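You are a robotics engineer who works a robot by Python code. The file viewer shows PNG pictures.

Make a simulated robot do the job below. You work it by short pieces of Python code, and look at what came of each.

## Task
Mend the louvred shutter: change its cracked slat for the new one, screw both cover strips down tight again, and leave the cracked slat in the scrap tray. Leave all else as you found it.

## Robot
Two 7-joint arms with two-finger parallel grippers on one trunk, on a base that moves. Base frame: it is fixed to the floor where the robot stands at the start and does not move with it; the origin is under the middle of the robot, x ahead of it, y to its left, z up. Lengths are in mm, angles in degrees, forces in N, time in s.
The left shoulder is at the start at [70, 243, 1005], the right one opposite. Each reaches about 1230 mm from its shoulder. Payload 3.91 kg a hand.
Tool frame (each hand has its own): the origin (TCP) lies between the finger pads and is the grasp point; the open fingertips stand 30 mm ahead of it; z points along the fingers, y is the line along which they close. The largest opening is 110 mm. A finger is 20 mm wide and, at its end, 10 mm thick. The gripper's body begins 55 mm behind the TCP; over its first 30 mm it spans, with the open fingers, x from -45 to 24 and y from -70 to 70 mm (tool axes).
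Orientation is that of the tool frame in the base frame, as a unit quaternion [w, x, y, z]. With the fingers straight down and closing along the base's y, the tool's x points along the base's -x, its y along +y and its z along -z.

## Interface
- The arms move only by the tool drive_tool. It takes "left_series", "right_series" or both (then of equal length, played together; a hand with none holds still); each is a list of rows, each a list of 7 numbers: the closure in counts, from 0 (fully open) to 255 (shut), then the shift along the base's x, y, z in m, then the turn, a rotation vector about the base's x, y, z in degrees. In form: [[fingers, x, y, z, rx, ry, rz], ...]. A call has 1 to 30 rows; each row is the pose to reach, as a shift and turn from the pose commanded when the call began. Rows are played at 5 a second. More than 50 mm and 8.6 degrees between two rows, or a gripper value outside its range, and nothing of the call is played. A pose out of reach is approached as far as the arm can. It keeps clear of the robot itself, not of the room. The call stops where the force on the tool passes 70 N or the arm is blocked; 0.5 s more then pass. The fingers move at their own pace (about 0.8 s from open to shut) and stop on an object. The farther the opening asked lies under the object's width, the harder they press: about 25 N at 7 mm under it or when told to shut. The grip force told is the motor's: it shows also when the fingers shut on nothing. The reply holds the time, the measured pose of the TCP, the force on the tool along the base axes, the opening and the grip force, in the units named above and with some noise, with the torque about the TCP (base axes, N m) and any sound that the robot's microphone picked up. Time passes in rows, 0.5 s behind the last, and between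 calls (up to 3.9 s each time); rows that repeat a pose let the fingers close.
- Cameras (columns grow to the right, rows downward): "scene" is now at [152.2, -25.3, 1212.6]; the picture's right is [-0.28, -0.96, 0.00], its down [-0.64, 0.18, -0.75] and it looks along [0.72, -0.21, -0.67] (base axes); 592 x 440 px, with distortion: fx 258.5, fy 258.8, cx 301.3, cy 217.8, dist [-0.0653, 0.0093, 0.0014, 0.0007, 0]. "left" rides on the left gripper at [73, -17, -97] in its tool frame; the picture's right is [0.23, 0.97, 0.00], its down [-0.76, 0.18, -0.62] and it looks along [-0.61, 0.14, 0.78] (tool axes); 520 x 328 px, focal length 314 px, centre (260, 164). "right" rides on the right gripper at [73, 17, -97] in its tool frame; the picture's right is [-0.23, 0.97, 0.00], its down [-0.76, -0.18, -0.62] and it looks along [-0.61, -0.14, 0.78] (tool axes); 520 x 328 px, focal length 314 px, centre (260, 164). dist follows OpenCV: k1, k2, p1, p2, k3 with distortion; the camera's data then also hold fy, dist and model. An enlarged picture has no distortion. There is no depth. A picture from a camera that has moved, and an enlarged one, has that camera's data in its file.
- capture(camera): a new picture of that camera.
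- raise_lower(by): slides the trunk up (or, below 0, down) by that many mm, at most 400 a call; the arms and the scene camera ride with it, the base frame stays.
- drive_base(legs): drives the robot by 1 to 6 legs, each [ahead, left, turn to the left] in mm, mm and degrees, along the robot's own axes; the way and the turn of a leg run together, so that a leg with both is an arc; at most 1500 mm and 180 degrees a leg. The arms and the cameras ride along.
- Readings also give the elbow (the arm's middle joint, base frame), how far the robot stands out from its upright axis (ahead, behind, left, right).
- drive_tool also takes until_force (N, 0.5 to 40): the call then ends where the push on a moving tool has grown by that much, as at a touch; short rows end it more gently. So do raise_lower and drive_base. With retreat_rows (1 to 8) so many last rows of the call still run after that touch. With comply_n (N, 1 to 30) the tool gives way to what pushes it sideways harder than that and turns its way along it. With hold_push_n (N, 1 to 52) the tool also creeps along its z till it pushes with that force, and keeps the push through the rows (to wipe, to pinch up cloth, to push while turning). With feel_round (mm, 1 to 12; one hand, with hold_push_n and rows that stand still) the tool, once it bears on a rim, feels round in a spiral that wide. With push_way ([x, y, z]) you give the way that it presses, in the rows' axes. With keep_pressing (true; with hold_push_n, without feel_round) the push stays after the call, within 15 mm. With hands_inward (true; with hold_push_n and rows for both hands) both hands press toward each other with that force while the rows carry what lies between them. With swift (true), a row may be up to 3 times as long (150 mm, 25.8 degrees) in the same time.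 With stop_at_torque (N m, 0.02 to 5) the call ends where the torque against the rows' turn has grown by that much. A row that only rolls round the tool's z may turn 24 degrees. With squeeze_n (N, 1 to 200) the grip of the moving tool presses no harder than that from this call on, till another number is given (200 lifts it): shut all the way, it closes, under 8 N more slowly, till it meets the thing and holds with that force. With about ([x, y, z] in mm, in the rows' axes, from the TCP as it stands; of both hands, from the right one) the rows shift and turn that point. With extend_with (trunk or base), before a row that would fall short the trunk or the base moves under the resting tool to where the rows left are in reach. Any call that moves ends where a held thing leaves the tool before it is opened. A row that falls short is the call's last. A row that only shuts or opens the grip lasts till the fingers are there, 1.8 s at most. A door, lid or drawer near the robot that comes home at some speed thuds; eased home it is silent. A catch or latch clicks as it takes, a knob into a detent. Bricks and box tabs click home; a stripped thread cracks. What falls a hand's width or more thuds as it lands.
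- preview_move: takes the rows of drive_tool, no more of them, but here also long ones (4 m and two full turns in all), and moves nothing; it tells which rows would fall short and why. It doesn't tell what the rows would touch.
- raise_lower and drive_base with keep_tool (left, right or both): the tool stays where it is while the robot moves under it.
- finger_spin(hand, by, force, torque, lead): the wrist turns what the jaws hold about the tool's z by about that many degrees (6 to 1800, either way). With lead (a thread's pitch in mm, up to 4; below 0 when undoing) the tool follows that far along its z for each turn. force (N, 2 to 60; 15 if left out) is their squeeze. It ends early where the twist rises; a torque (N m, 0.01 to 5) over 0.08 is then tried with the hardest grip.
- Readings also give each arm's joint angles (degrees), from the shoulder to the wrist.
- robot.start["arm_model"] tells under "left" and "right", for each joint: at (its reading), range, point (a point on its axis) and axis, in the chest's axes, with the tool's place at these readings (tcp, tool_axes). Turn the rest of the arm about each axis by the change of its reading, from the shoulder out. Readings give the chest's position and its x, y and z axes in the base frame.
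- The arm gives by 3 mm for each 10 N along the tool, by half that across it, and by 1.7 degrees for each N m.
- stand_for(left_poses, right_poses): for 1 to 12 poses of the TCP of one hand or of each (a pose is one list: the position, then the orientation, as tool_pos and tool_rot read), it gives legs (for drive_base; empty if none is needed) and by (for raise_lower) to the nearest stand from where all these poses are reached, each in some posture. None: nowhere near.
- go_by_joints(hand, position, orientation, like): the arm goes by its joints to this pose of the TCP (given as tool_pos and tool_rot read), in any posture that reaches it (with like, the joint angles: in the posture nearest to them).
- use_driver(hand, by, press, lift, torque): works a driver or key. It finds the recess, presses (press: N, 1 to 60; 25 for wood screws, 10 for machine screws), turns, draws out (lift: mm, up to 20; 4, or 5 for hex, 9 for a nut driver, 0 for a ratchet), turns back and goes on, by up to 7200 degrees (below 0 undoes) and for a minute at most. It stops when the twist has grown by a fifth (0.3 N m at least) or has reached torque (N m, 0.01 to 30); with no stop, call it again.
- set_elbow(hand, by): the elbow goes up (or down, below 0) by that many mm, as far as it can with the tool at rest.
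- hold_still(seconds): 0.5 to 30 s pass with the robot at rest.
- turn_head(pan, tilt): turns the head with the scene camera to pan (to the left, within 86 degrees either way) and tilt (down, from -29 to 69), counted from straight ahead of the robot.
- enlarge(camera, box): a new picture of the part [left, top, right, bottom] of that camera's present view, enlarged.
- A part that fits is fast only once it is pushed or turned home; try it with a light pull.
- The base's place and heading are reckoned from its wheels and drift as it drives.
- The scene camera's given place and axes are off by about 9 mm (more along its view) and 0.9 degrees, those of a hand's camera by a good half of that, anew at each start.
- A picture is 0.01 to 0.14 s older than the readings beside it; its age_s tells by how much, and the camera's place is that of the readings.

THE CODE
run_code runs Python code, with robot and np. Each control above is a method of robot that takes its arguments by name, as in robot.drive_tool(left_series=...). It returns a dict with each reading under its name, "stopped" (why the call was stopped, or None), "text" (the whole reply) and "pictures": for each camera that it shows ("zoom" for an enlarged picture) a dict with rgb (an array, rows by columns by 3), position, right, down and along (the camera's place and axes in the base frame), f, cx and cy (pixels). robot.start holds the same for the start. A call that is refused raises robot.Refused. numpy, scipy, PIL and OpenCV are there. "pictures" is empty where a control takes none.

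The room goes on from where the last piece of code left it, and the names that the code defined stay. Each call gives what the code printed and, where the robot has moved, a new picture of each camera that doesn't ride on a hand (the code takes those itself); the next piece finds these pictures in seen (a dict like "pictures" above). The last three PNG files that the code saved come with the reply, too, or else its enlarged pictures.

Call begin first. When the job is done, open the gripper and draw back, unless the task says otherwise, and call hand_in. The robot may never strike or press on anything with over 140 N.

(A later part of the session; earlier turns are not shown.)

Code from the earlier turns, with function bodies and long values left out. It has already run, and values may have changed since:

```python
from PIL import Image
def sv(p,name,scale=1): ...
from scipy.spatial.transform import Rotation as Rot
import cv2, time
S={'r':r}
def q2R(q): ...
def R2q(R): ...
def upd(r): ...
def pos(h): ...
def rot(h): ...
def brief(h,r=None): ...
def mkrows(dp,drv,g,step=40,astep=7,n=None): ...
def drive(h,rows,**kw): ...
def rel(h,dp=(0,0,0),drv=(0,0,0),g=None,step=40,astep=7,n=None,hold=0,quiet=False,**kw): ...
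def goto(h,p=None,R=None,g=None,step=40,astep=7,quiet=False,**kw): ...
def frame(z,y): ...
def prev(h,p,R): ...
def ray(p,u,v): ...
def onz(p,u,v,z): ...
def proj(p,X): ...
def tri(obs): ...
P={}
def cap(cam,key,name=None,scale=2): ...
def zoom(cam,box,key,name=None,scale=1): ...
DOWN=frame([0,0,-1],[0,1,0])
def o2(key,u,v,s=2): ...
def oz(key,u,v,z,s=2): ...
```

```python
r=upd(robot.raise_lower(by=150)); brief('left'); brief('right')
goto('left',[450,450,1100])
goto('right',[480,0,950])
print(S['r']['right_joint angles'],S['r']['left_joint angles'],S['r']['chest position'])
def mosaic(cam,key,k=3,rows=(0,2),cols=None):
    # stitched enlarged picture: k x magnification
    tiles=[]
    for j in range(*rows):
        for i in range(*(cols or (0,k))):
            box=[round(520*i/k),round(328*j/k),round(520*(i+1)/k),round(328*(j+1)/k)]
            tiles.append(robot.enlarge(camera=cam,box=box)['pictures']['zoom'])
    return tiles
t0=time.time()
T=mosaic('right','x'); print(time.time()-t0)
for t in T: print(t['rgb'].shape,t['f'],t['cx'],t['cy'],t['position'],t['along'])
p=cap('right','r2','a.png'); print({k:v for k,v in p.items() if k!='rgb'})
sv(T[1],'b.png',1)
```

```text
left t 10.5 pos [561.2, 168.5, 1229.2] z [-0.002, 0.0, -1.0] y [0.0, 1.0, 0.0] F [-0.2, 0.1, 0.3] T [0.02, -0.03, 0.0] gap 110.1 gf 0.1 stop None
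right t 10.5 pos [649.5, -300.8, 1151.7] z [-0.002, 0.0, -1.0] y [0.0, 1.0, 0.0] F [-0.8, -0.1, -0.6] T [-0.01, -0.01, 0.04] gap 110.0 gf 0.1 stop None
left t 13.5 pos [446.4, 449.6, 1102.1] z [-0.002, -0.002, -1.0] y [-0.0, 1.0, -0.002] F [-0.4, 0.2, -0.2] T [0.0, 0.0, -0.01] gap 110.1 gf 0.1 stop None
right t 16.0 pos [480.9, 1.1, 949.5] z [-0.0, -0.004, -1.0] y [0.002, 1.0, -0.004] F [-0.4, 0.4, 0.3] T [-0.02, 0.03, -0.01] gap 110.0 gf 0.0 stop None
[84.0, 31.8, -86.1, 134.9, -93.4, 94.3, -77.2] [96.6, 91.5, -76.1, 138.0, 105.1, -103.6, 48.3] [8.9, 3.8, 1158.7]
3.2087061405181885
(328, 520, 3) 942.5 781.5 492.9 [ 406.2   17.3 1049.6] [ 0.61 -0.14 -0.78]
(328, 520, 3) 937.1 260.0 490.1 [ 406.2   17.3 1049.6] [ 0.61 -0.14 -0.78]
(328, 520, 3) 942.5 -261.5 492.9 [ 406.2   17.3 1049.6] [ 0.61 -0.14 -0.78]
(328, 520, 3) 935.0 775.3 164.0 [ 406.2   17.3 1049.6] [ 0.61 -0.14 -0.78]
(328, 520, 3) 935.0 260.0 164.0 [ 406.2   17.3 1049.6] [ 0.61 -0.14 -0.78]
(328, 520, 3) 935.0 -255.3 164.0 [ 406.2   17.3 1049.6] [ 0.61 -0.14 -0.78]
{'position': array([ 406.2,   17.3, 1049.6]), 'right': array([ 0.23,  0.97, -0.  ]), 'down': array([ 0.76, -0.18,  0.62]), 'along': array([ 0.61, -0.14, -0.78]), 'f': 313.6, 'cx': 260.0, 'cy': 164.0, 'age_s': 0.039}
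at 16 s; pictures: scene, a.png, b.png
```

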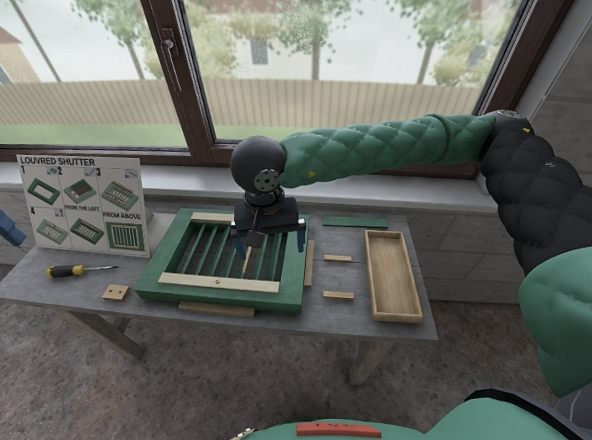

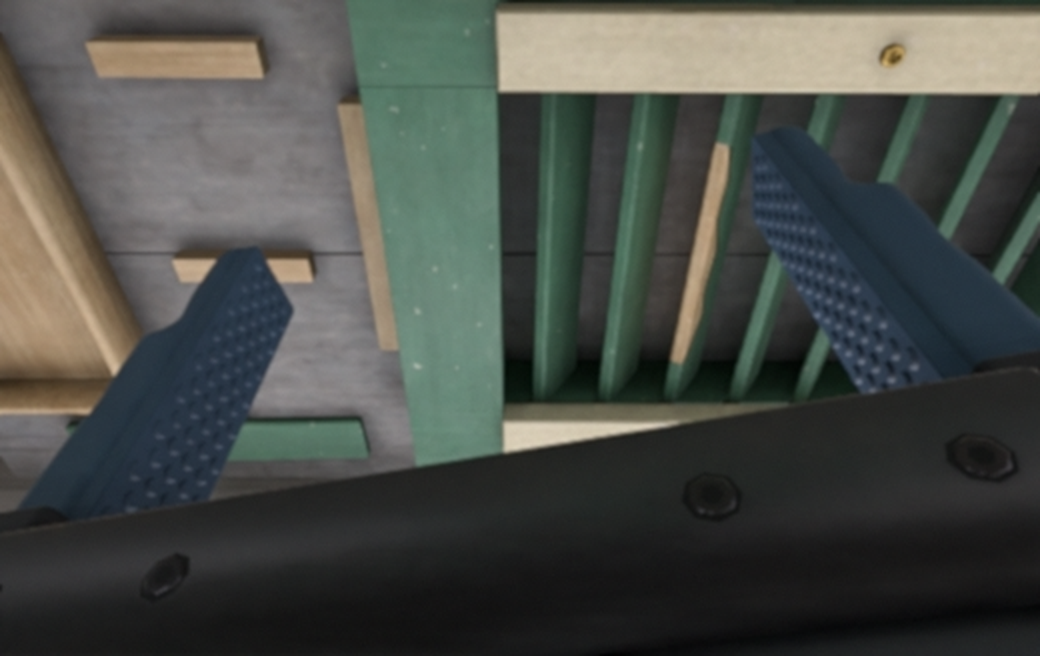

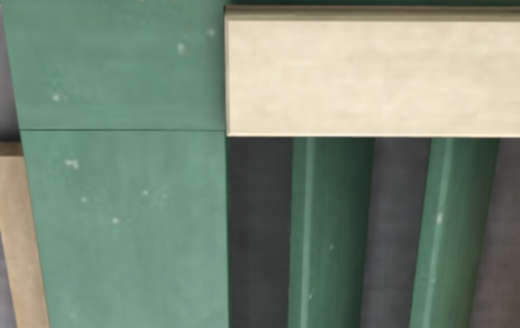

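```python
CAM={'left':dict(t=np.array([73,-17,-97.]),R=np.array([[0.23,0.97,0],[-0.76,0.18,-0.62],[-0.61,0.14,0.78]]).T),
     'right':dict(t=np.array([73,17,-97.]),R=np.array([[-0.23,0.97,0],[-0.76,-0.18,-0.62],[-0.61,-0.14,0.78]]).T)}
def Rz(a): return Rot.from_euler('z',a,degrees=True)
def Rx(a): return Rot.from_euler('x',a,degrees=True)
def Ry(a): return Rot.from_euler('y',a,degrees=True)
def lookpose(h,T,R,dist=270,px=(260,110)):
    d=CAM[h]['R']@np.array([(px[0]-260)/314,(px[1]-164)/314,1]); d/=np.linalg.norm(d)
    return np.array(T,float)-R.apply(CAM[h]['t']+d*dist)
VIEWS={'left':[],'right':[]}
def takeview(h):
    r=upd(robot.hold_still(seconds=0.6))
    T=mosaic(h,'x'); VIEWS[h].append(dict(tiles=T,pos=pos(h),R=rot(h),j=r[h+'_joint angles']))
takeview('right')
TG=np.array([560,-20,785.])
for yaw,ty,tx,d in [(0,25,0,270),(50,20,0,280),(70,0,0,290),(0,20,25,280),(-50,20,0,280),(-75,0,0,290),(0,20,-25,280),(0,-15,0,330),(0,35,0,350)]:
    R=Rx(tx)*Rz(yaw)*Ry(ty)*DOWN
    p=lookpose('right',TG,R,d)
    print(yaw,ty,tx,p)
    assert p[2]>880
    r=goto('right',p,R)
    print(r['right_joint angles'])
    if r['stopped']: break
    takeview('right')
```

```text
0 25 0 [569.27  -7.96 934.2 ]
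right t 18.6 pos [568.7, -9.1, 932.2] z [-0.425, 0.002, -0.905] y [0.0, 1.0, 0.002] F [-0.3, 0.4, 0.2] T [0.02, -0.03, 0.0] gap 110.0 gf 0.0 stop None
[79.2, 32.5, -83.3, 115.6, -73.2, 97.1, -95.2]
50 20 0 [546.6  -15.57 944.27]
right t 21.4 pos [547.6, -13.8, 943.5] z [-0.218, -0.264, -0.939] y [-0.766, 0.643, -0.003] F [-0.1, 0.3, -0.2] T [-0.02, 0.01, 0.01] gap 110.0 gf 0.0 stop None
[92.4, 28.4, -96.4, 120.8, -78.0, 99.1, -137.3]
70 0 0 [524.74 -75.39 941.63]
right t 23.4 pos [524.7, -76.2, 941.8] z [-0.001, 0.009, -1.0] y [-0.94, 0.341, 0.004] F [0.3, -0.4, 0.4] T [0.03, -0.02, -0.04] gap 110.0 gf 0.0 stop None
[89.5, 42.4, -92.6, 133.8, -92.5, 87.6, -158.6]
0 20 25 [554.78 -75.42 934.9 ]
right t 26.7 pos [555.3, -76.5, 935.0] z [-0.345, 0.397, -0.851] y [0.002, 0.906, 0.422] F [0.0, 0.5, 0.2] T [0.01, -0.01, 0.0] gap 110.0 gf 0.0 stop None
[82.2, 49.0, -88.0, 124.1, -69.6, 72.4, -113.7]
-50 20 0 [566.69  -7.57 944.27]
right t 29.4 pos [565.6, -6.1, 944.3] z [-0.216, 0.259, -0.941] y [0.766, 0.643, 0.001] F [-0.4, 0.1, 0.0] T [-0.01, 0.0, 0.0] gap 110.0 gf 0.1 stop None
[91.0, 38.6, -94.8, 123.1, -77.4, 72.4, -48.3]
-75 0 0 [557.12  45.6  941.63]
right t 31.4 pos [558.5, 44.5, 940.4] z [0.0, 0.0, -1.0] y [0.967, 0.254, 0.0] F [-0.1, 0.2, -0.5] T [0.01, -0.04, 0.01] gap 110.0 gf 0.1 stop None
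[98.4, 26.7, -101.2, 123.7, -88.3, 79.5, -8.6]
0 20 -25 [554.78  59.2  923.81]
right t 34.6 pos [554.8, 59.0, 924.9] z [-0.343, -0.395, -0.852] y [-0.001, 0.907, -0.42] F [0.4, 0.2, 0.1] T [0.0, 0.03, 0.01] gap 110.0 gf 0.0 stop None
[96.2, 16.1, -103.9, 109.7, -67.3, 99.6, -83.8]
0 -15 0 [430.21  -1.5  948.6 ]
right t 37.0 pos [433.3, -2.2, 947.7] z [0.252, -0.001, -0.968] y [0.004, 1.0, 0.001] F [-0.2, 0.0, -0.1] T [0.01, -0.06, 0.02] gap 110.0 gf 0.1 stop None
[100.8, 27.5, -102.9, 144.6, -104.3, 84.3, -61.6]
0 35 0 [ 604.18    0.65 1009.33]
right t 39.7 pos [603.3, 1.2, 1007.9] z [-0.576, 0.0, -0.817] y [0.0, 1.0, 0.0] F [-0.3, -0.9, -0.1] T [0.02, 0.01, -0.01] gap 110.0 gf 0.0 stop None
[94.6, 29.9, -94.5, 107.1, -53.0, 94.5, -102.7]
at 40 s; pictures: scene, 110_zoom.png, 111_zoom.png, 112_zoom.png
```

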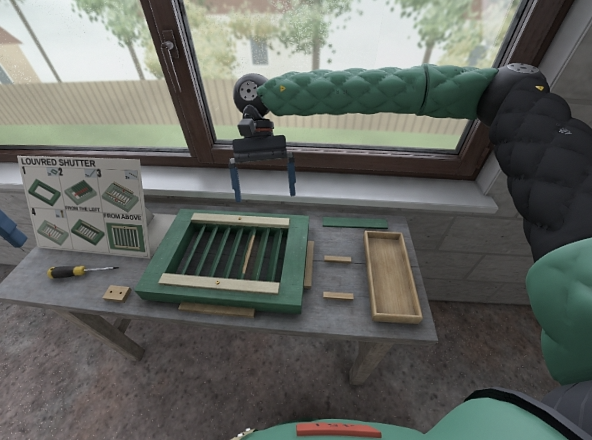

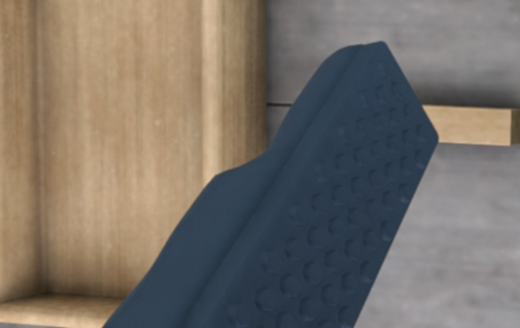

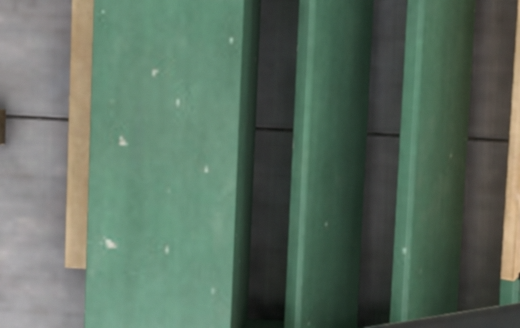

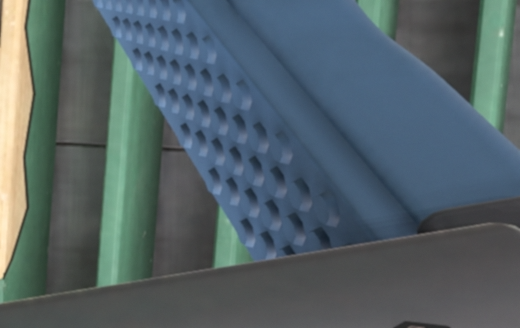

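```python
goto('right',[480,-450,1080],DOWN)
goto('left',[480,150,1020],DOWN)
for yaw,ty,tx,d in [(0,5,0,290),(0,25,0,270),(-50,20,0,280),(-75,0,0,290),(0,20,-25,280),(50,20,0,280),(70,0,0,290),(0,20,25,280),(0,-15,0,330),(0,35,0,350)]:
    R=Rx(tx)*Rz(yaw)*Ry(ty)*DOWN
    p=lookpose('left',TG,R,d)
    assert p[2]>880
    r=goto('left',p,R)
    print(r['left_joint angles'])
    if r['stopped']: break
    takeview('left')
cap('left','l3','a.png')
```

```text
right t 43.7 pos [479.3, -450.3, 1083.6] z [0.004, -0.002, -1.0] y [-0.002, 1.0, -0.002] F [0.2, 0.5, 0.6] T [0.01, 0.01, -0.01] gap 110.0 gf 0.1 stop None
left t 46.5 pos [480.1, 152.2, 1019.9] z [-0.002, 0.0, -1.0] y [0.0, 1.0, 0.0] F [0.7, 0.6, 0.5] T [0.02, 0.0, 0.02] gap 110.1 gf 0.1 stop None
left t 49.1 pos [509.5, -32.8, 947.9] z [-0.082, -0.0, -0.997] y [-0.002, 1.0, 0.0] F [0.0, -0.4, -0.1] T [-0.02, 0.0, -0.02] gap 110.1 gf 0.0 stop None
[89.5, 28.6, -91.5, 128.0, 92.8, -87.9, 99.4]
left t 50.8 pos [567.5, -33.1, 934.1] z [-0.425, 0.0, -0.905] y [0.002, 1.0, -0.0] F [-0.3, 0.8, -0.8] T [0.03, -0.01, 0.0] gap 110.1 gf 0.0 stop None
[84.8, 28.2, -89.3, 113.4, 109.9, -92.0, 85.5]
left t 54.0 pos [548.0, -23.9, 941.4] z [-0.22, 0.261, -0.94] y [0.764, 0.645, 0.0] F [0.5, 0.3, -0.1] T [0.0, -0.01, 0.02] gap 110.1 gf 0.0 stop None
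[90.6, 24.1, -94.1, 118.0, 102.1, -100.4, 44.9]
left t 56.1 pos [530.7, 36.3, 941.9] z [-0.004, -0.005, -1.0] y [0.965, 0.261, -0.005] F [0.2, 0.7, 0.1] T [0.0, 0.01, 0.0] gap 110.1 gf 0.1 stop None
[88.5, 37.3, -90.9, 131.4, 87.8, -89.1, 19.1]
left t 59.3 pos [554.4, 35.8, 936.5] z [-0.342, -0.391, -0.855] y [0.004, 0.909, -0.417] F [-0.2, 0.0, 0.4] T [0.03, -0.01, -0.01] gap 110.1 gf 0.1 stop None
[80.1, 44.4, -85.2, 123.5, 107.9, -73.3, 70.5]
left t 61.9 pos [566.2, -32.0, 946.1] z [-0.22, -0.265, -0.939] y [-0.766, 0.642, -0.002] F [-0.1, 0.5, -1.4] T [0.01, 0.0, 0.03] gap 110.1 gf 0.0 stop None
[89.9, 34.4, -93.3, 121.4, 101.9, -72.5, 134.5]
left t 63.9 pos [552.5, -86.2, 940.7] z [-0.003, 0.0, -1.0] y [-0.94, 0.341, 0.003] F [-0.6, -0.1, 0.2] T [-0.01, 0.0, 0.03] gap 110.1 gf 0.0 stop None
[97.1, 22.2, -99.5, 121.4, 91.8, -80.6, 168.6]
left t 67.2 pos [553.8, -97.7, 923.6] z [-0.343, 0.397, -0.851] y [-0.001, 0.906, 0.423] F [0.0, 0.5, -1.2] T [-0.04, -0.01, -0.01] gap 110.1 gf 0.0 stop None
[94.6, 12.2, -101.9, 106.4, 112.8, -100.9, 98.0]
left t 69.8 pos [431.9, -39.7, 947.8] z [0.256, -0.009, -0.967] y [0.009, 1.0, -0.007] F [-0.6, 0.5, -0.1] T [0.01, 0.01, 0.01] gap 110.1 gf 0.1 stop None
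[100.2, 21.9, -101.4, 141.8, 76.4, -85.0, 120.6]
left t 72.5 pos [603.1, -41.0, 1010.4] z [-0.574, 0.005, -0.819] y [-0.0, 1.0, 0.006] F [0.6, 0.1, -0.1] T [-0.01, -0.01, 0.02] gap 110.1 gf 0.1 stop None
[93.0, 26.0, -91.8, 105.1, 126.5, -95.3, 80.4]
at 73 s; pictures: scene, a.png
```

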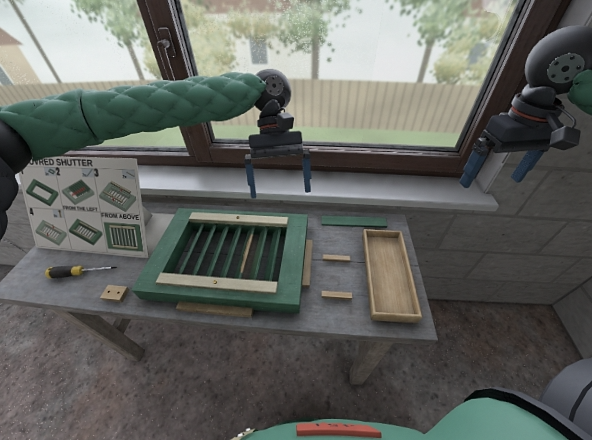

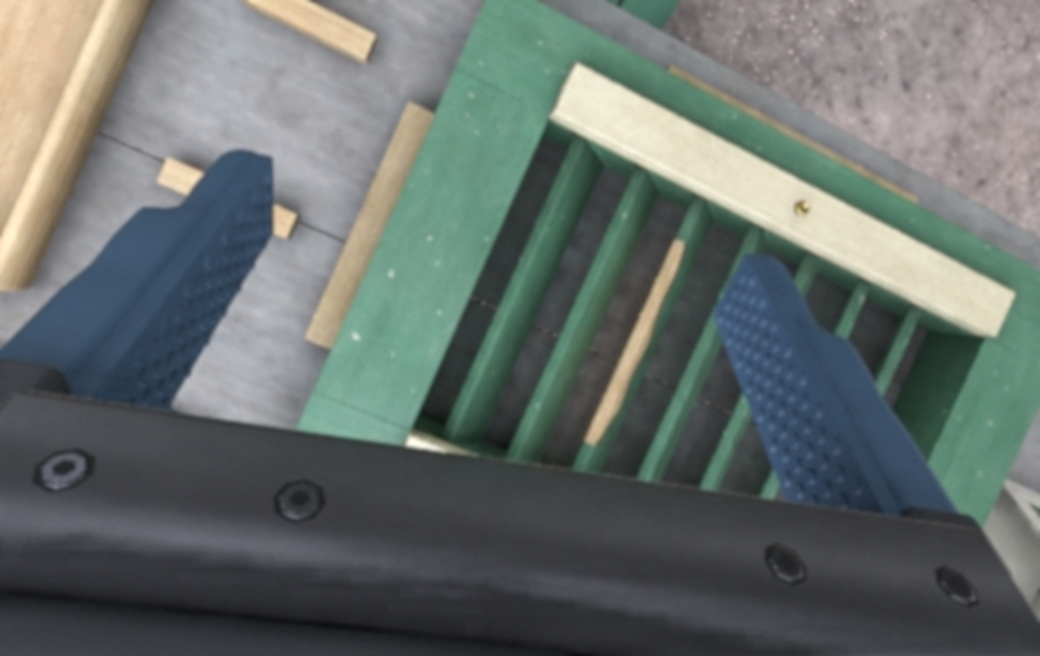

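```python
ANG=-14.2
def setang(a):
    global ANG,U,V,RW
    ANG=a; RW=Rz(a); U=RW.apply([1,0,0]); V=RW.apply([0,1,0])
setang(ANG)
Z=np.array([0,0,1.])
def W(u,v,z): return U*u+V*v+Z*z
def toW(X): X=np.array(X,float); return np.array([X@U,X@V,X[2]])
CAL={'left':np.zeros(6),'right':np.zeros(6),'scene':np.zeros(6)}
def corr(p,c):
    # c: translation in camera axes (mm), rotation vec in camera axes (deg)
    M=np.c_[p['right'],p['down'],p['along']]
    uu,_,vt=np.linalg.svd(M); M=uu@vt
    M2=M@Rot.from_rotvec(c[3:],degrees=True).as_matrix()
    q=dict(p); q['position']=np.array(p['position'])+M@c[:3]; q['right'],q['down'],q['along']=M2.T
    return q
def projN(p,X):
    d=X-p['position']; a=d@p['along']
    return p['cx']+p['f']*(d@p['right'])/a, p['cy']+p['f']*(d@p['down'])/a, a
def ortho(tiles,c,z,ur,vr,res=0.33):
    us=np.arange(ur[1],ur[0],-res); vs=np.arange(vr[1],vr[0],-res)
    X=us[:,None,None]*U+vs[None,:,None]*V+Z*z
    out=np.zeros(X.shape,np.uint8); idx=-np.ones(X.shape[:2],int)
    for k,t in enumerate(tiles):
        q=corr(t,c); x,y,a=projN(q,X)
        h,w=t['rgb'].shape[:2]
        m=(x>=0)&(x<=w)&(y>=0)&(y<=h)&(a>0)
        im=cv2.remap(t['rgb'],(x-0.5).astype(np.float32),(y-0.5).astype(np.float32),cv2.INTER_LINEAR,borderMode=cv2.BORDER_REPLICATE)
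        out[m]=im[m]; idx[m]=k
    return out,idx,us,vs
print(toW([514,135,792]),toW([424,-60.5,783]),toW([816,272,783]))
ims=[]
for h in ['right','left']:
    for vw in VIEWS[h]:
        o,idx,us,vs=ortho(vw['tiles'],CAL[h],783,(415,740),(30,200),res=0.8); ims.append(o)
Image.fromarray(np.vstack([np.hstack(ims[i*5:(i+1)*5]) for i in range(2)])).save('a.png')
Image.fromarray(np.vstack([np.hstack(ims[10+i*5:10+(i+1)*5]) for i in range(2)])).save('b.png')
```

```text
[465.18 256.96 792.  ] [425.89  45.36 783.  ] [724.34 463.86 783.  ]
at 73 s; pictures: a.png, b.png
```

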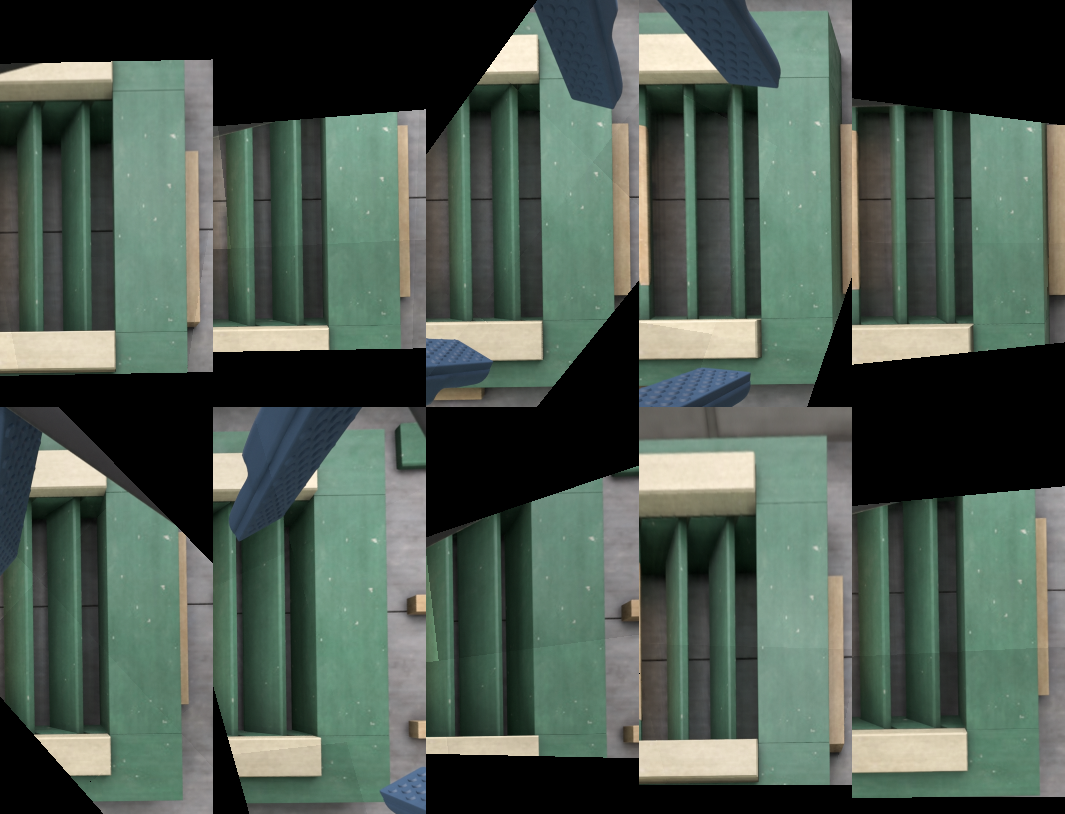

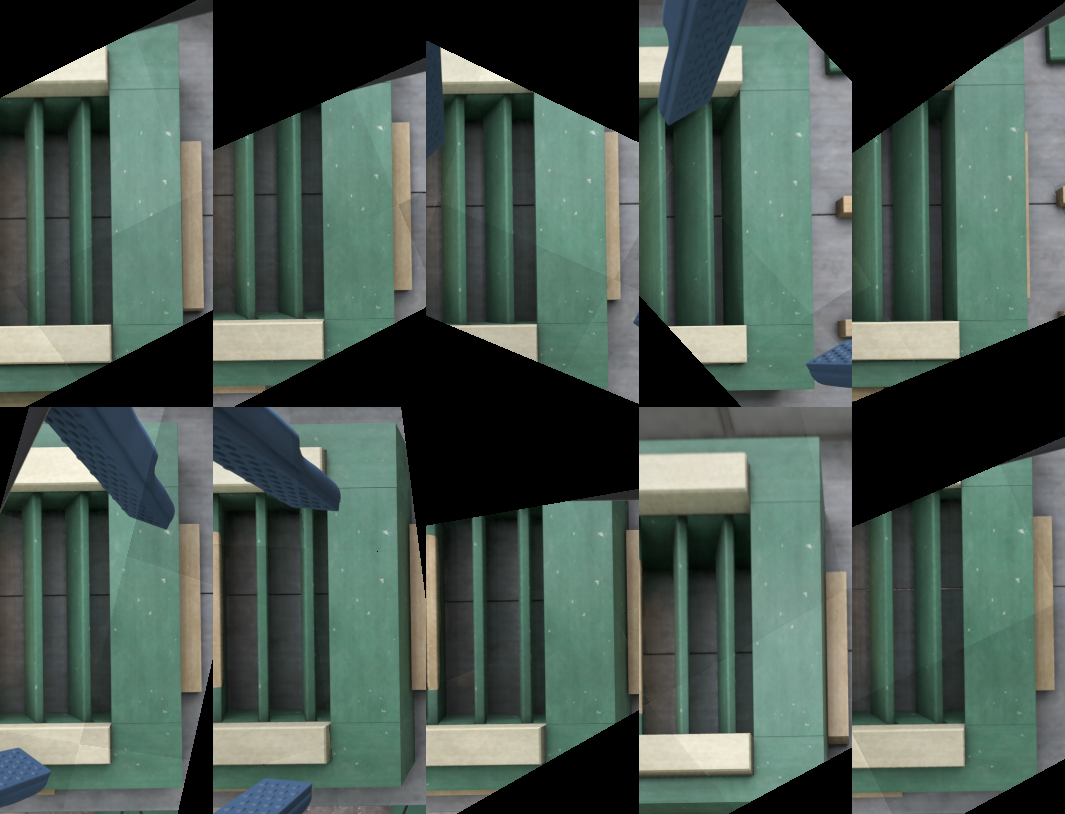

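```python
from scipy.optimize import least_squares
from scipy import ndimage as ndi
def hp(o):
    g=o[...,0].astype(np.float32)
    return (cv2.GaussianBlur(g,(0,0),1.2)-cv2.GaussianBlur(g,(0,0),6))/ (cv2.GaussianBlur(g,(0,0),6)+10)
def calib(z0,search,refk=('right',6)):
    UR,VR=(415,740),(30,130)
    O={}
    for h in ['right','left']:
        for k,vw in enumerate(VIEWS[h]):
            o,idx,us,vs=ortho(vw['tiles'],CAL[h],z0,UR,VR); O[h,k]=(hp(o),idx,o)
    ref=O[refk][0]
    # rail region in the reference
    mx=ndi.maximum_filter(ref,25)
    cand=[(ref[i,j],i,j) for i,j in zip(*np.where((ref==mx)&(ref>0.07))) if 59<vs[j]<103 and 445<us[i]<700]
    cand=sorted(cand)[::-1][:16]
    obs=[]; w=14
    for key,(im,idx,o) in O.items():
        # global shift from a large patch
        i0,i1=np.searchsorted(-us,[-640,-510]); j0,j1=np.searchsorted(-vs,[-101,-61])
        s=search
        pad=cv2.copyMakeBorder(np.clip(im,0,0.3),s,s,s,s,cv2.BORDER_CONSTANT)
        m=cv2.matchTemplate(pad[i0:i1+2*s,j0:j1+2*s],np.clip(ref,0,0.3)[i0:i1,j0:j1],cv2.TM_CCOEFF_NORMED)
        gi,gj=np.unravel_index(m.argmax(),m.shape); gi-=s; gj-=s
        n=0
        for pi,(sc,i,j) in enumerate(cand):
            s2=10; ii,jj=i+gi,j+gj
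            if ii-w-s2<0 or jj-w-s2<0 or ii+w+s2+1>im.shape[0] or jj+w+s2+1>im.shape[1]: continue
            mm=cv2.matchTemplate(im[ii-w-s2:ii+w+s2+1,jj-w-s2:jj+w+s2+1],ref[i-w:i+w+1,j-w:j+w+1],cv2.TM_CCOEFF_NORMED)
            a,b=np.unravel_index(mm.argmax(),mm.shape)
            if mm.max()<0.7 or a in(0,2*s2) or b in (0,2*s2): continue
            da=0.5*(mm[a-1,b]-mm[a+1,b])/(mm[a-1,b]-2*mm[a,b]+mm[a+1,b]); db=0.5*(mm[a,b-1]-mm[a,b+1])/(mm[a,b-1]-2*mm[a,b]+mm[a,b+1])
            fi,fj=ii+a-s2+da,jj+b-s2+db
            tk=idx[int(round(fi)),int(round(fj))]
            if tk<0: continue
            X=W(us[0]-fi*0.33,vs[0]-fj*0.33,z0)
            t=VIEWS[key[0]][key[1]]['tiles'][tk]
            x,y,_=projN(corr(t,CAL[key[0]]),X)
            obs.append((key,pi,t,x,y)); n+=1
        print(key,round(float(m.max()),2),gi,gj,n,end=' | ')
    X0=np.array([W(us[i],vs[j],z0) for _,i,j in cand])
    def res(x,ret=False):
        c={'right':x[:6],'left':x[6:12]}; Xs=x[12:].reshape(-1,3); out=[]; cache={}
        for key,pi,t,u,v in obs:
            if id(t) not in cache: cache[id(t)]=corr(t,c[key[0]])
            q=cache[id(t)]; xx,yy,a=projN(q,Xs[pi]); out+=[(xx-u)*a/t['f'],(yy-v)*a/t['f']]
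        if ret: return np.array(out).reshape(-1,2)
        return np.r_[out,x[:3]/20,x[6:9]/20,(Xs-X0).ravel()/1000]
    s=least_squares(res,np.r_[CAL['right'],CAL['left'],X0.ravel()],loss='soft_l1',f_scale=0.5)
    rr=res(s.x,True); print('\nrms',np.sqrt((rr**2).mean()),len(obs))
    for key in O:
        m=[i for i,o in enumerate(obs) if o[0]==key]
        if m: print(key,rr[m].mean(0),rr[m].std(0))
    print(s.x[:6],s.x[6:12]); print(np.array([toW(x) for x in s.x[12:].reshape(-1,3)]))
    return s,obs
s,obs=calib(793,45)
```

```text
('right', 0) 0.83 20 42 11 | ('right', 1) 0.65 -11 40 11 | ('right', 2) 0.53 -21 45 10 | ('right', 3) 0.06 -38 29 0 | ('right', 4) 0.13 -34 22 0 | ('right', 5) 0.62 -9 23 12 | ('right', 6) 1.0 0 0 16 | ('right', 7) 0.89 2 9 11 | ('right', 8) 0.11 11 25 2 | ('right', 9) 0.7 -29 37 11 | ('left', 0) 0.66 6 39 10 | ('left', 1) 0.76 -19 33 10 | ('left', 2) 0.49 -3 29 11 | ('left', 3) 0.77 7 0 10 | ('left', 4) 0.7 -9 6 10 | ('left', 5) 0.58 -27 35 12 | ('left', 6) 0.16 -44 45 0 | ('left', 7) 0.06 -37 22 0 | ('left', 8) 0.35 32 38 5 | ('left', 9) 0.85 -33 38 12 | 
rms 1.0111409650795484 164
('right', 0) [-0.01  0.12] [0.3  0.14]
('right', 1) [0.47 0.57] [0.2  0.23]
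('right', 2) [0.29 0.09] [0.16 0.14]
('right', 5) [-0.94 -0.73] [0.2  0.44]
('right', 6) [ 0.18 -1.39] [0.47 1.23]
('right', 7) [-0.15  0.63] [0.21 0.56]
('right', 8) [-6.97 -5.15] [0.24 2.77]
('right', 9) [0.09 0.07] [0.23 0.11]
('left', 0) [-0.49  0.32] [0.25 0.34]
('left', 1) [-0.28 -0.1 ] [0.18 0.1 ]
('left', 2) [0.87 0.73] [0.15 0.28]
('left', 3) [-0.27  0.1 ] [0.14 0.16]
('left', 4) [-0.35 -1.12] [0.17 0.16]
('left', 5) [ 0.95 -0.11] [0.14 0.88]
('left', 8) [-0.66 -0.57] [0.07 0.47]
('left', 9) [0.37 0.33] [0.5  0.45]
[ 5.44  3.46  8.79  0.59  0.2  -1.5 ] [-2.61 -1.87 -1.07 -0.34  0.94 -1.15]
[[602.95  70.58 771.75]
 [643.01  68.81 771.7 ]
 [574.97  81.08 771.88]
 [453.33  90.64 783.22]
 [493.18  67.63 772.17]
 [643.11  90.91 770.96]
 [585.34  90.91 771.25]
 [475.16  63.73 772.47]
 [509.96  78.48 772.06]
 [503.94  69.63 772.12]
 [500.96  87.9  771.82]
 [553.36  59.02 771.04]
 [581.73  69.07 793.23]
 [698.13  67.28 791.41]
 [577.26  68.94 793.26]
 [689.77  66.8  791.59]]
at 73 s; pictures: none, as the robot has not moved
```

```python
s,obs=calib(772,50)
CAL['right']=s.x[:6].copy(); CAL['left']=s.x[6:12].copy()
z0=np.median(s.x[12:].reshape(-1,3)[:,2])
s,obs=calib(z0,20)
CAL['right']=s.x[:6].copy(); CAL['left']=s.x[6:12].copy()
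```

```text
('right', 0) 0.97 -7 12 15 | ('right', 1) 0.96 -8 13 14 | ('right', 2) 0.97 -23 11 14 | ('right', 3) 0.98 -26 9 16 | ('right', 4) 0.98 -7 12 14 | ('right', 5) 0.97 -3 2 15 | ('right', 6) 1.0 0 0 16 | ('right', 7) 0.96 -10 12 14 | ('right', 8) 0.95 -7 19 16 | ('right', 9) 0.96 -11 12 15 | ('left', 0) 0.83 -10 -6 14 | ('left', 1) 0.85 -12 -6 13 | ('left', 2) 0.81 -5 -3 12 | ('left', 3) 0.81 -7 -7 14 | ('left', 4) 0.84 -15 -7 14 | ('left', 5) 0.83 -17 -8 13 | ('left', 6) 0.83 -15 -6 13 | ('left', 7) 0.81 -15 -3 13 | ('left', 8) 0.84 -12 -6 14 | ('left', 9) 0.88 -13 -1 15 | 
rms 0.7343384492971486 284
('right', 0) [-0.07  0.23] [0.18 0.15]
('right', 1) [0.63 0.79] [0.16 0.1 ]
('right', 2) [0.04 0.05] [0.14 0.12]
('right', 3) [-0.   -0.01] [0.05 0.1 ]
('right', 4) [-0.18  0.17] [0.15 0.11]
('right', 5) [-0.72 -0.62] [0.11 0.17]
('right', 6) [ 0.06 -2.07] [0.15 0.25]
('right', 7) [-0.23  0.36] [0.15 0.16]
('right', 8) [ 1.97 -0.38] [0.18 0.26]
('right', 9) [-0.23  0.17] [0.18 0.13]
('left', 0) [-1.04  0.43] [0.13 0.18]
('left', 1) [-0.79  0.05] [0.25 0.18]
('left', 2) [0.81 1.15] [0.06 0.23]
('left', 3) [-0.17  0.32] [0.04 0.23]
('left', 4) [-0.27 -1.26] [0.26 0.03]
('left', 5) [ 0.55 -0.64] [0.15 0.17]
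('left', 6) [0.29 0.48] [0.09 0.17]
('left', 7) [ 0.39 -0.47] [0.15 0.09]
('left', 8) [-0.98 -0.82] [0.07 0.1 ]
('left', 9) [0.73 0.32] [0.24 0.11]
[3.97 4.28 1.58 0.46 0.13 0.29] [ 1.69 -1.38 -7.08 -0.43 -0.17  0.38]
[[603.27  67.58 770.91]
 [644.03  64.33 770.89]
 [574.5   79.27 770.92]
 [611.68 101.45 770.86]
 [644.47  87.4  770.86]
 [490.71  67.63 771.21]
 [585.79  89.06 770.89]
 [458.71 100.12 771.68]
 [472.01  64.02 771.67]
 [508.13  78.33 771.03]
 [501.54  69.5  771.06]
 [499.25  88.21 771.02]
 [540.73  61.73 770.97]
 [620.93  86.88 770.85]
 [705.01  66.6  771.42]
 [500.27  93.83 771.05]]
('right', 0) 0.97 3 -8 15 | ('right', 1) 0.96 4 -6 14 | ('right', 2) 0.96 3 -7 14 | ('right', 3) 0.97 2 -7 16 | ('right', 4) 0.98 3 -8 14 | ('right', 5) 0.97 -1 -8 16 | ('right', 6) 1.0 0 0 16 | ('right', 7) 0.95 4 -9 14 | ('right', 8) 0.96 1 -1 15 | ('right', 9) 0.96 3 -8 16 | ('left', 0) 0.96 5 -10 13 | ('left', 1) 0.97 3 -9 13 | ('left', 2) 0.95 6 -7 15 | ('left', 3) 0.96 3 -8 16 | ('left', 4) 0.97 -1 -10 13 | ('left', 5) 0.94 0 -8 16 | ('left', 6) 0.98 1 -6 16 | ('left', 7) 0.96 0 -7 13 | ('left', 8) 0.96 0 -11 15 | ('left', 9) 0.96 2 -5 16 | 
rms 0.7390632854325635 296
('right', 0) [0.01 0.23] [0.1  0.11]
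('right', 1) [0.69 0.79] [0.1 0.1]
('right', 2) [0.02 0.09] [0.11 0.12]
('right', 3) [-0.09  0.03] [0.06 0.06]
('right', 4) [-0.14  0.21] [0.08 0.1 ]
('right', 5) [-0.64 -0.69] [0.11 0.11]
('right', 6) [ 0.03 -2.24] [0.12 0.12]
('right', 7) [-0.2   0.31] [0.07 0.15]
('right', 8) [ 1.99 -0.47] [0.1  0.19]
('right', 9) [-0.12  0.19] [0.09 0.14]
('left', 0) [-1.08  0.41] [0.05 0.18]
('left', 1) [-0.74  0.03] [0.16 0.21]
('left', 2) [0.78 1.14] [0.06 0.27]
('left', 3) [-0.3   0.32] [0.15 0.31]
('left', 4) [-0.33 -1.3 ] [0.14 0.06]
('left', 5) [ 0.48 -0.68] [0.17 0.15]
('left', 6) [0.28 0.4 ] [0.08 0.08]
('left', 7) [ 0.46 -0.47] [0.1  0.08]
('left', 8) [-1.12 -0.86] [0.24 0.15]
('left', 9) [0.5  0.28] [0.14 0.06]
[4.12 4.34 1.42 0.46 0.08 0.47] [ 0.56 -1.46 -7.49 -0.46  0.04  0.49]
[[602.94  67.3  770.87]
 [644.16  64.12 770.89]
 [574.58  78.98 770.9 ]
 [445.92  90.54 771.12]
 [611.86 101.6  770.87]
 [490.64  67.78 770.99]
 [644.53  87.26 770.88]
 [585.8   88.82 770.88]
 [471.97  64.44 771.36]
 [458.7  100.71 771.43]
 [508.07  78.6  770.97]
 [501.49  69.4  770.98]
 [499.21  88.51 770.99]
 [540.6   61.98 770.92]
 [621.12  86.69 770.85]
 [500.21  94.13 770.99]]
at 73 s; pictures: none, as the robot has not moved
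```

```python
for i in range(6):
    r=upd(robot.hold_still(seconds=0.5)); p=cap('left','tmp')
    print(r['left_tool_pos'],r['left_tool_rot'],p['position'].tolist(),p['along'].tolist(),r['robot x, y, heading'],r['chest position'])
for h in VIEWS:
    for vw in VIEWS[h]:
        t=vw['tiles'][0]
        print(h,vw['R'].inv().apply(t['position']-vw['pos']),vw['R'].inv().apply(t['along']).round(4).tolist(),vw['R'].inv().apply(t['right']).round(4).tolist(), np.abs(vw['tiles'][-1]['position']-t['position']).max())
```

```text
[602.3, -39.4, 1010.7] [-0.3, -0.003, 0.954, 0.003] [598.8, -59.3, 1132.7] [0.0498, 0.1491, -0.9876] [-2.5, -1.3, -0.1] [9.4, -2.9, 1154.5]
[602.2, -39.4, 1010.8] [-0.3, -0.003, 0.954, 0.003] [598.7, -59.3, 1132.7] [0.0499, 0.1491, -0.9876] [-2.5, -1.3, -0.1] [9.4, -2.9, 1154.5]
[602.2, -39.4, 1010.7] [-0.3, -0.001, 0.954, 0.003] [598.7, -59.3, 1132.7] [0.0498, 0.1491, -0.9876] [-2.5, -1.3, -0.1] [9.4, -2.9, 1154.5]
[602.2, -39.4, 1010.7] [-0.3, -0.002, 0.954, 0.004] [598.7, -59.3, 1132.7] [0.0498, 0.1491, -0.9876] [-2.5, -1.3, -0.1] [9.4, -2.9, 1154.5]
[602.2, -39.4, 1010.7] [-0.3, -0.002, 0.954, 0.004] [598.7, -59.3, 1132.7] [0.0498, 0.1491, -0.9876] [-2.5, -1.3, -0.1] [9.4, -2.9, 1154.5]
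[602.2, -39.4, 1010.7] [-0.3, -0.001, 0.954, 0.003] [598.7, -59.3, 1132.7] [0.0498, 0.1491, -0.9876] [-2.5, -1.3, -0.1] [9.4, -2.9, 1154.5]
left [ 73.59 -17.   -98.1 ] [-0.6065, 0.1428, 0.782] [0.2292, 0.9734, -0.0] 0.0
left [ 72.62 -16.17 -99.14] [-0.6072, 0.1417, 0.7819] [0.2299, 0.9732, 0.0021] 0.0
left [ 73.69 -18.26 -99.22] [-0.6078, 0.1416, 0.7812] [0.228, 0.9737, 0.0008] 0.0
left [ 73.92 -17.61 -98.91] [-0.6063, 0.1439, 0.7821] [0.2289, 0.9735, -0.0017] 0.0
left [ 71.97 -16.64 -99.25] [-0.607, 0.1423, 0.7817] [0.2272, 0.9738, -0.0009] 0.0
left [ 72.39 -18.38 -97.25] [-0.6067, 0.1401, 0.7825] [0.2252, 0.9743, 0.0002] 0.0
left [ 72.73 -17.3  -97.41] [-0.6075, 0.1413, 0.7817] [0.2275, 0.9738, 0.0007] 0.0
left [ 72.18 -17.84 -99.25] [-0.6067, 0.1399, 0.7826] [0.2254, 0.9743, 0.0006] 0.0
left [ 72.99 -16.66 -98.09] [-0.6074, 0.1414, 0.7816] [0.2277, 0.9737, 0.0007] 0.0
left [ 73.25 -17.21 -98.2 ] [-0.6081, 0.1404, 0.7814] [0.227, 0.9739, 0.0017] 0.0
right [ 74.7   17.6  -98.19] [-0.6065, -0.1421, 0.7823] [-0.2283, 0.9735, -0.0002] 0.0
right [ 74.35  14.92 -97.72] [-0.6081, -0.1385, 0.7817] [-0.2254, 0.9743, -0.0028] 0.0
right [ 74.06  15.86 -96.63] [-0.6071, -0.1419, 0.7819] [-0.2282, 0.9736, -0.0005] 0.0
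right [ 74.26  16.42 -98.52] [-0.6068, -0.1405, 0.7824] [-0.2277, 0.9737, -0.0018] 0.0
right [ 73.76  17.84 -98.12] [-0.6076, -0.1415, 0.7815] [-0.2263, 0.9741, 0.0006] 0.0
right [ 72.    17.5  -98.89] [-0.6093, -0.1422, 0.7802] [-0.2285, 0.9734, -0.0011] 0.0
right [ 70.39  16.86 -99.99] [-0.6068, -0.1432, 0.7818] [-0.2295, 0.9732, 0.0001] 0.0
right [ 72.23  14.99 -96.1 ] [-0.6077, -0.139, 0.7818] [-0.2249, 0.9743, -0.0015] 0.0
right [ 73.35  14.32 -99.31] [-0.6072, -0.1427, 0.7817] [-0.2272, 0.9737, 0.0014] 0.0
right [ 74.36  15.67 -98.96] [-0.6085, -0.1402, 0.781] [-0.2264, 0.974, -0.0017] 0.0
at 76 s; pictures: scene
```

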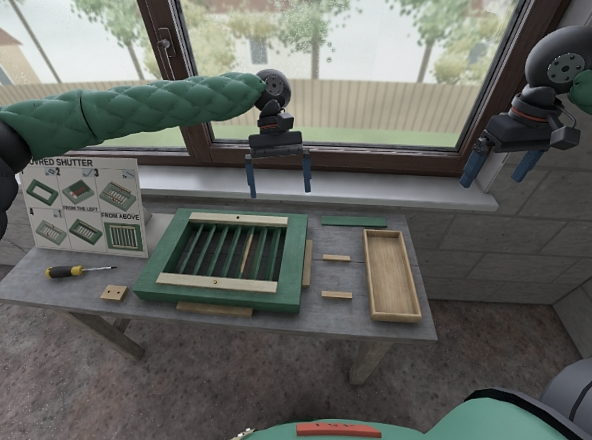

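```python
def M_of(p):
    M=np.c_[p['right'],p['down'],p['along']]; uu,_,vt=np.linalg.svd(M); return uu@vt
for h in VIEWS:
    Rs=Rot.from_matrix([vw['R'].inv().as_matrix()@M_of(vw['tiles'][0]) for vw in VIEWS[h]])
    CAM[h]['R']=Rs.mean().as_matrix()
    CAM[h]['t']=np.mean([vw['R'].inv().apply(vw['tiles'][0]['position']-vw['pos']) for vw in VIEWS[h]],0)
    print(h,CAM[h], (Rs*Rs.mean().inv()).as_rotvec(degrees=True).std(0))
def fit(mode):
    ob2=[]
    for key,pi,t,u,v in obs:
        h,k=key; vw=VIEWS[h][k]; q=dict(t)
        if mode>=1:
            Rt=M_of(t)@CAM[h]['R'].T if mode==1 else vw['R'].as_matrix()
            q['position']=vw['pos']+Rt@CAM[h]['t']; q['right'],q['down'],q['along']=(Rt@CAM[h]['R']).T
        ob2.append((key,pi,q,u,v))
    def res(x,ret=False):
        c={'right':x[:6],'left':x[6:12]}; Xs=x[12:].reshape(-1,3); out=[]; cache={}
        for key,pi,t,u,v in ob2:
            if key not in cache: cache[key]=corr(t,c[key[0]])
            q=dict(cache[key]); q.update(f=t['f'],cx=t['cx'],cy=t['cy']); xx,yy,a=projN(q,Xs[pi]); out+=[(xx-u)*a/t['f'],(yy-v)*a/t['f']]
        if ret: return np.array(out).reshape(-1,2)
        return np.r_[out,x[:3]/20,x[6:9]/20]
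    s2=least_squares(res,s.x,loss='soft_l1',f_scale=0.5)
    rr=res(s2.x,True); print(mode,'rms',np.sqrt((rr**2).mean()),s2.x[:6],s2.x[6:12],toW(s2.x[12:].reshape(-1,3).mean(0)))
    print(np.array([rr[[i for i,o in enumerate(obs) if o[0]==(h,k)]].mean(0) for h in ['right','left'] for k in range(10)]).T)
    return s2
F=[fit(m) for m in range(3)]
```

```text
left {'t': array([ 72.93, -17.31, -98.48]), 'R': array([[ 0.23, -0.76, -0.61],
       [ 0.97,  0.18,  0.14],
       [ 0.  , -0.62,  0.78]])} [0.06 0.04 0.08]
right {'t': array([ 73.35,  16.2 , -98.24]), 'R': array([[-0.23, -0.76, -0.61],
       [ 0.97, -0.18, -0.14],
       [-0.  , -0.62,  0.78]])} [0.07 0.06 0.08]
0 rms 0.7390637283909712 [4.12 4.34 1.42 0.46 0.08 0.47] [ 0.56 -1.46 -7.49 -0.46  0.04  0.49] [543.86  80.68 770.99]
[[ 0.01  0.69  0.02 -0.09 -0.14 -0.64  0.03 -0.2   1.99 -0.12 -1.08 -0.74
   0.78 -0.3  -0.33  0.48  0.28  0.46 -1.12  0.5 ]
 [ 0.23  0.79  0.09  0.03  0.21 -0.69 -2.24  0.31 -0.47  0.19  0.41  0.03
   1.14  0.32 -1.3  -0.68  0.4  -0.47 -0.86  0.28]]
1 rms 0.5541426044066762 [ 4.85  0.78 13.59  0.3   0.08  0.31] [-1.12 -1.6   6.18 -0.06  0.42  0.53] [543.67  83.01 771.27]
[[ 0.77 -0.49 -0.37 -0.07  1.09  0.3   0.11 -0.57  0.17 -0.44 -0.16  0.62
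  -0.12 -0.46  0.47 -0.69  0.18 -0.24  0.02  0.61]
 [-1.09  0.03 -0.44  0.02 -0.5   0.4   0.49  0.52  0.24 -0.16 -0.4   0.85
   0.14 -1.14  0.21 -0.49  0.76  0.11 -0.65  0.71]]
2 rms 0.5621358312021284 [ 5.22  0.48 12.83  0.19  0.04  0.19] [-0.74 -2.55  5.53 -0.27  0.41  0.27] [543.77  83.03 771.75]
[[ 0.63 -0.07 -0.52  0.06  1.16  0.27 -0.19 -0.43 -0.11 -0.14 -0.01  0.46
  -0.2  -0.01  0.42 -0.76  0.04 -0.26 -0.05  0.32]
 [-1.29 -0.01 -0.52 -0.03 -0.48  0.73  0.41  0.51  0.39 -0.22 -0.32  0.99
   0.3  -1.13  0.15 -0.6   1.1  -0.05 -0.45  0.51]]
at 76 s; pictures: none, as the robot has not moved
```

```python
TG=W(560,80,771)
for yaw,ty,px,d in [(-14,25,(100,50),290),(-14,25,(430,60),290),(-14,25,(260,30),230),(-14,25,(260,190),400),(-14,25,(450,40),430),(-14,25,(70,40),430)]:
    R=Rz(yaw)*Ry(ty)*DOWN
    p=lookpose('left',TG,R,d,px)
    print(p); assert p[2]>870
    r=goto('left',p,R)
    if r['stopped']: break
    takeview('left')
goto('left',[480,200,1000],DOWN)
FT={'left':[],'right':[]}
def fingershots(h):
    for g in [0,110,210]:
        r=rel(h,g=g,n=1,hold=4,quiet=True); gap=r[h+'_finger_gap']
        p=cap(h,'tmp'); p0=corr(p,np.zeros(6))
        out=[]
        for sgn in (-1,1):
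            X=pos(h)+rot(h).apply([0,sgn*gap/2,30]); c=proj(p0,X)
            out.append(zoom(h,[c[0]-43,c[1]-27,c[0]+43,c[1]+27],'tmp'))
        FT[h].append((gap,pos(h),rot(h),out))
    rel(h,g=0,n=1,hold=3,quiet=True)
    Image.fromarray(np.vstack([np.hstack([o['rgb'] for o in f[3]]) for f in FT[h]])).save(h+'_f.png')
    print([f[0] for f in FT[h]])
fingershots('left')
```

```text
[620.44  49.82 921.93]
left t 77.5 pos [621.2, 48.8, 920.1] z [-0.413, 0.097, -0.906] y [0.239, 0.971, -0.004] F [0.4, -0.3, -0.4] T [-0.01, -0.02, 0.05] gap 110.1 gf 0.1 stop None
[ 603.69 -206.11  894.28]
left t 80.0 pos [604.0, -204.5, 893.8] z [-0.407, 0.101, -0.908] y [0.242, 0.97, -0.0] F [-0.2, -0.5, 1.0] T [-0.04, 0.03, 0.0] gap 110.1 gf 0.0 stop None
[625.5  -71.97 877.07]
left t 82.0 pos [626.3, -71.1, 877.5] z [-0.407, 0.101, -0.908] y [0.242, 0.97, -0.0] F [0.5, -0.1, -0.6] T [0.02, 0.02, -0.01] gap 110.1 gf 0.1 stop None
[ 459.82  -80.6  1027.66]
left t 84.4 pos [461.0, -80.3, 1027.9] z [-0.412, 0.104, -0.905] y [0.242, 0.97, 0.001] F [-0.1, 0.8, 0.8] T [0.03, -0.01, -0.02] gap 110.1 gf 0.0 stop None
[ 630.01 -296.03 1000.61]
left t 87.0 pos [629.9, -297.2, 1000.4] z [-0.414, 0.106, -0.904] y [0.243, 0.97, 0.003] F [0.5, -0.3, 0.7] T [0.02, 0.02, 0.01] gap 110.1 gf 0.0 stop None
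[ 644.89  123.56 1041.02]
left t 90.3 pos [643.3, 125.3, 1041.7] z [-0.409, 0.096, -0.907] y [0.242, 0.97, -0.007] F [0.3, 0.3, -0.2] T [-0.02, 0.03, -0.02] gap 110.1 gf 0.0 stop None
left t 92.3 pos [481.6, 199.1, 1000.2] z [0.004, -0.004, -1.0] y [0.004, 1.0, -0.004] F [0.8, 0.1, 0.0] T [0.01, 0.06, 0.01] gap 110.1 gf 0.1 stop None
[110.1, 62.9, 18.9]
at 98 s; pictures: scene, left_f.png
```

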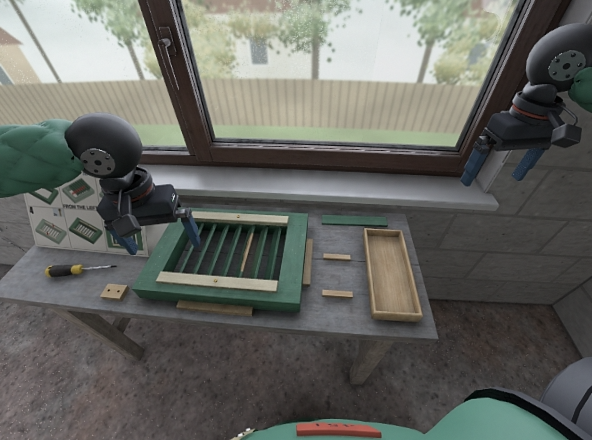

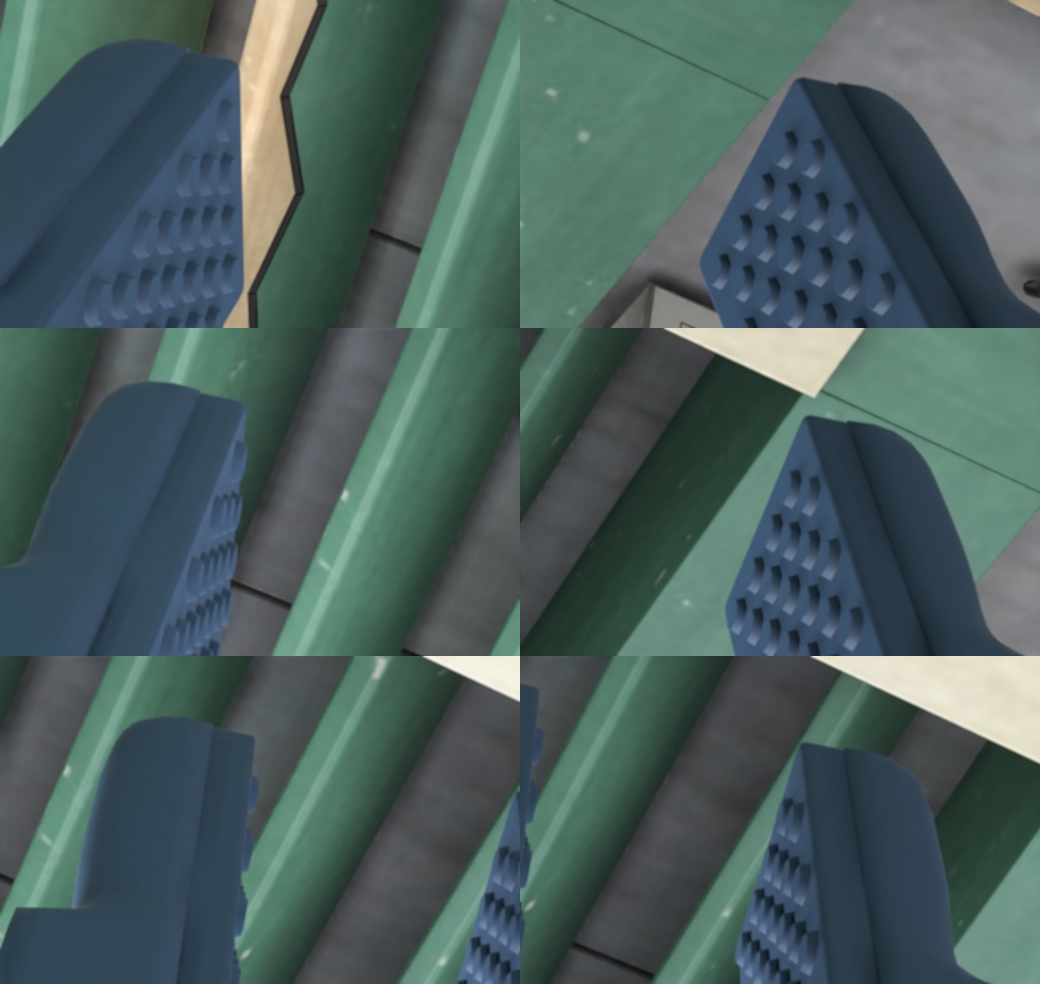

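```python
goto('left',[450,450,1100],DOWN)
for yaw,ty,px,d in [(-14,25,(450,40),430),(-14,25,(420,40),290),(-14,25,(90,60),290),(-14,25,(260,30),230),(-14,25,(260,190),400),(-14,25,(70,40),430)]:
    R=Rz(yaw)*Ry(ty)*DOWN
    p=lookpose('right',TG,R,d,px)
    print(p); assert p[2]>870
    r=goto('right',p,R)
    if r['stopped']: break
    takeview('right')
goto('right',[480,0,1000],DOWN)
fingershots('right')
```

```text
left t 100.9 pos [449.1, 449.3, 1099.6] z [0.002, 0.002, -1.0] y [-0.004, 1.0, 0.002] F [0.2, -0.6, 0.5] T [-0.01, 0.01, -0.01] gap 109.9 gf 0.0 stop None
[ 549.72 -259.54 1041.01]
right t 103.2 pos [552.5, -259.2, 1040.1] z [-0.409, 0.107, -0.906] y [0.248, 0.969, 0.002] F [0.0, 0.4, -0.5] T [0.0, 0.01, 0.03] gap 110.0 gf 0.0 stop None
[ 569.81 -185.18  921.51]
right t 105.2 pos [569.3, -184.7, 922.4] z [-0.411, 0.103, -0.906] y [0.238, 0.971, 0.002] F [-0.3, -0.1, -0.1] T [-0.01, -0.01, -0.02] gap 110.0 gf 0.0 stop None
[668.12  50.94 894.4 ]
right t 107.8 pos [667.5, 49.3, 894.6] z [-0.41, 0.103, -0.906] y [0.24, 0.971, 0.002] F [0.2, -0.6, -0.5] T [0.01, -0.02, 0.03] gap 110.0 gf 0.0 stop None
[624.44 -77.74 877.13]
right t 109.7 pos [624.5, -76.6, 877.2] z [-0.407, 0.097, -0.908] y [0.241, 0.971, -0.004] F [0.8, -0.3, 0.2] T [-0.03, -0.01, 0.02] gap 110.0 gf 0.1 stop None
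[ 482.11    7.59 1027.67]
right t 112.6 pos [481.7, 9.3, 1026.5] z [-0.413, 0.101, -0.905] y [0.238, 0.971, -0.0] F [-0.6, -0.6, -0.1] T [-0.02, 0.0, 0.03] gap 110.0 gf 0.1 stop None
[ 733.5   117.98 1000.78]
right t 115.6 pos [733.0, 118.2, 998.1] z [-0.409, 0.101, -0.907] y [0.247, 0.969, -0.004] F [0.0, 0.6, -0.6] T [0.01, -0.01, -0.01] gap 110.0 gf 0.1 stop None
right t 118.3 pos [478.9, -0.5, 1000.0] z [-0.006, 0.004, -1.0] y [0.0, 1.0, 0.004] F [0.5, -0.2, -0.1] T [0.0, 0.03, 0.0] gap 110.0 gf 0.1 stop None
[110.0, 62.8, 19.6]
at 124 s; pictures: scene, right_f.png
```

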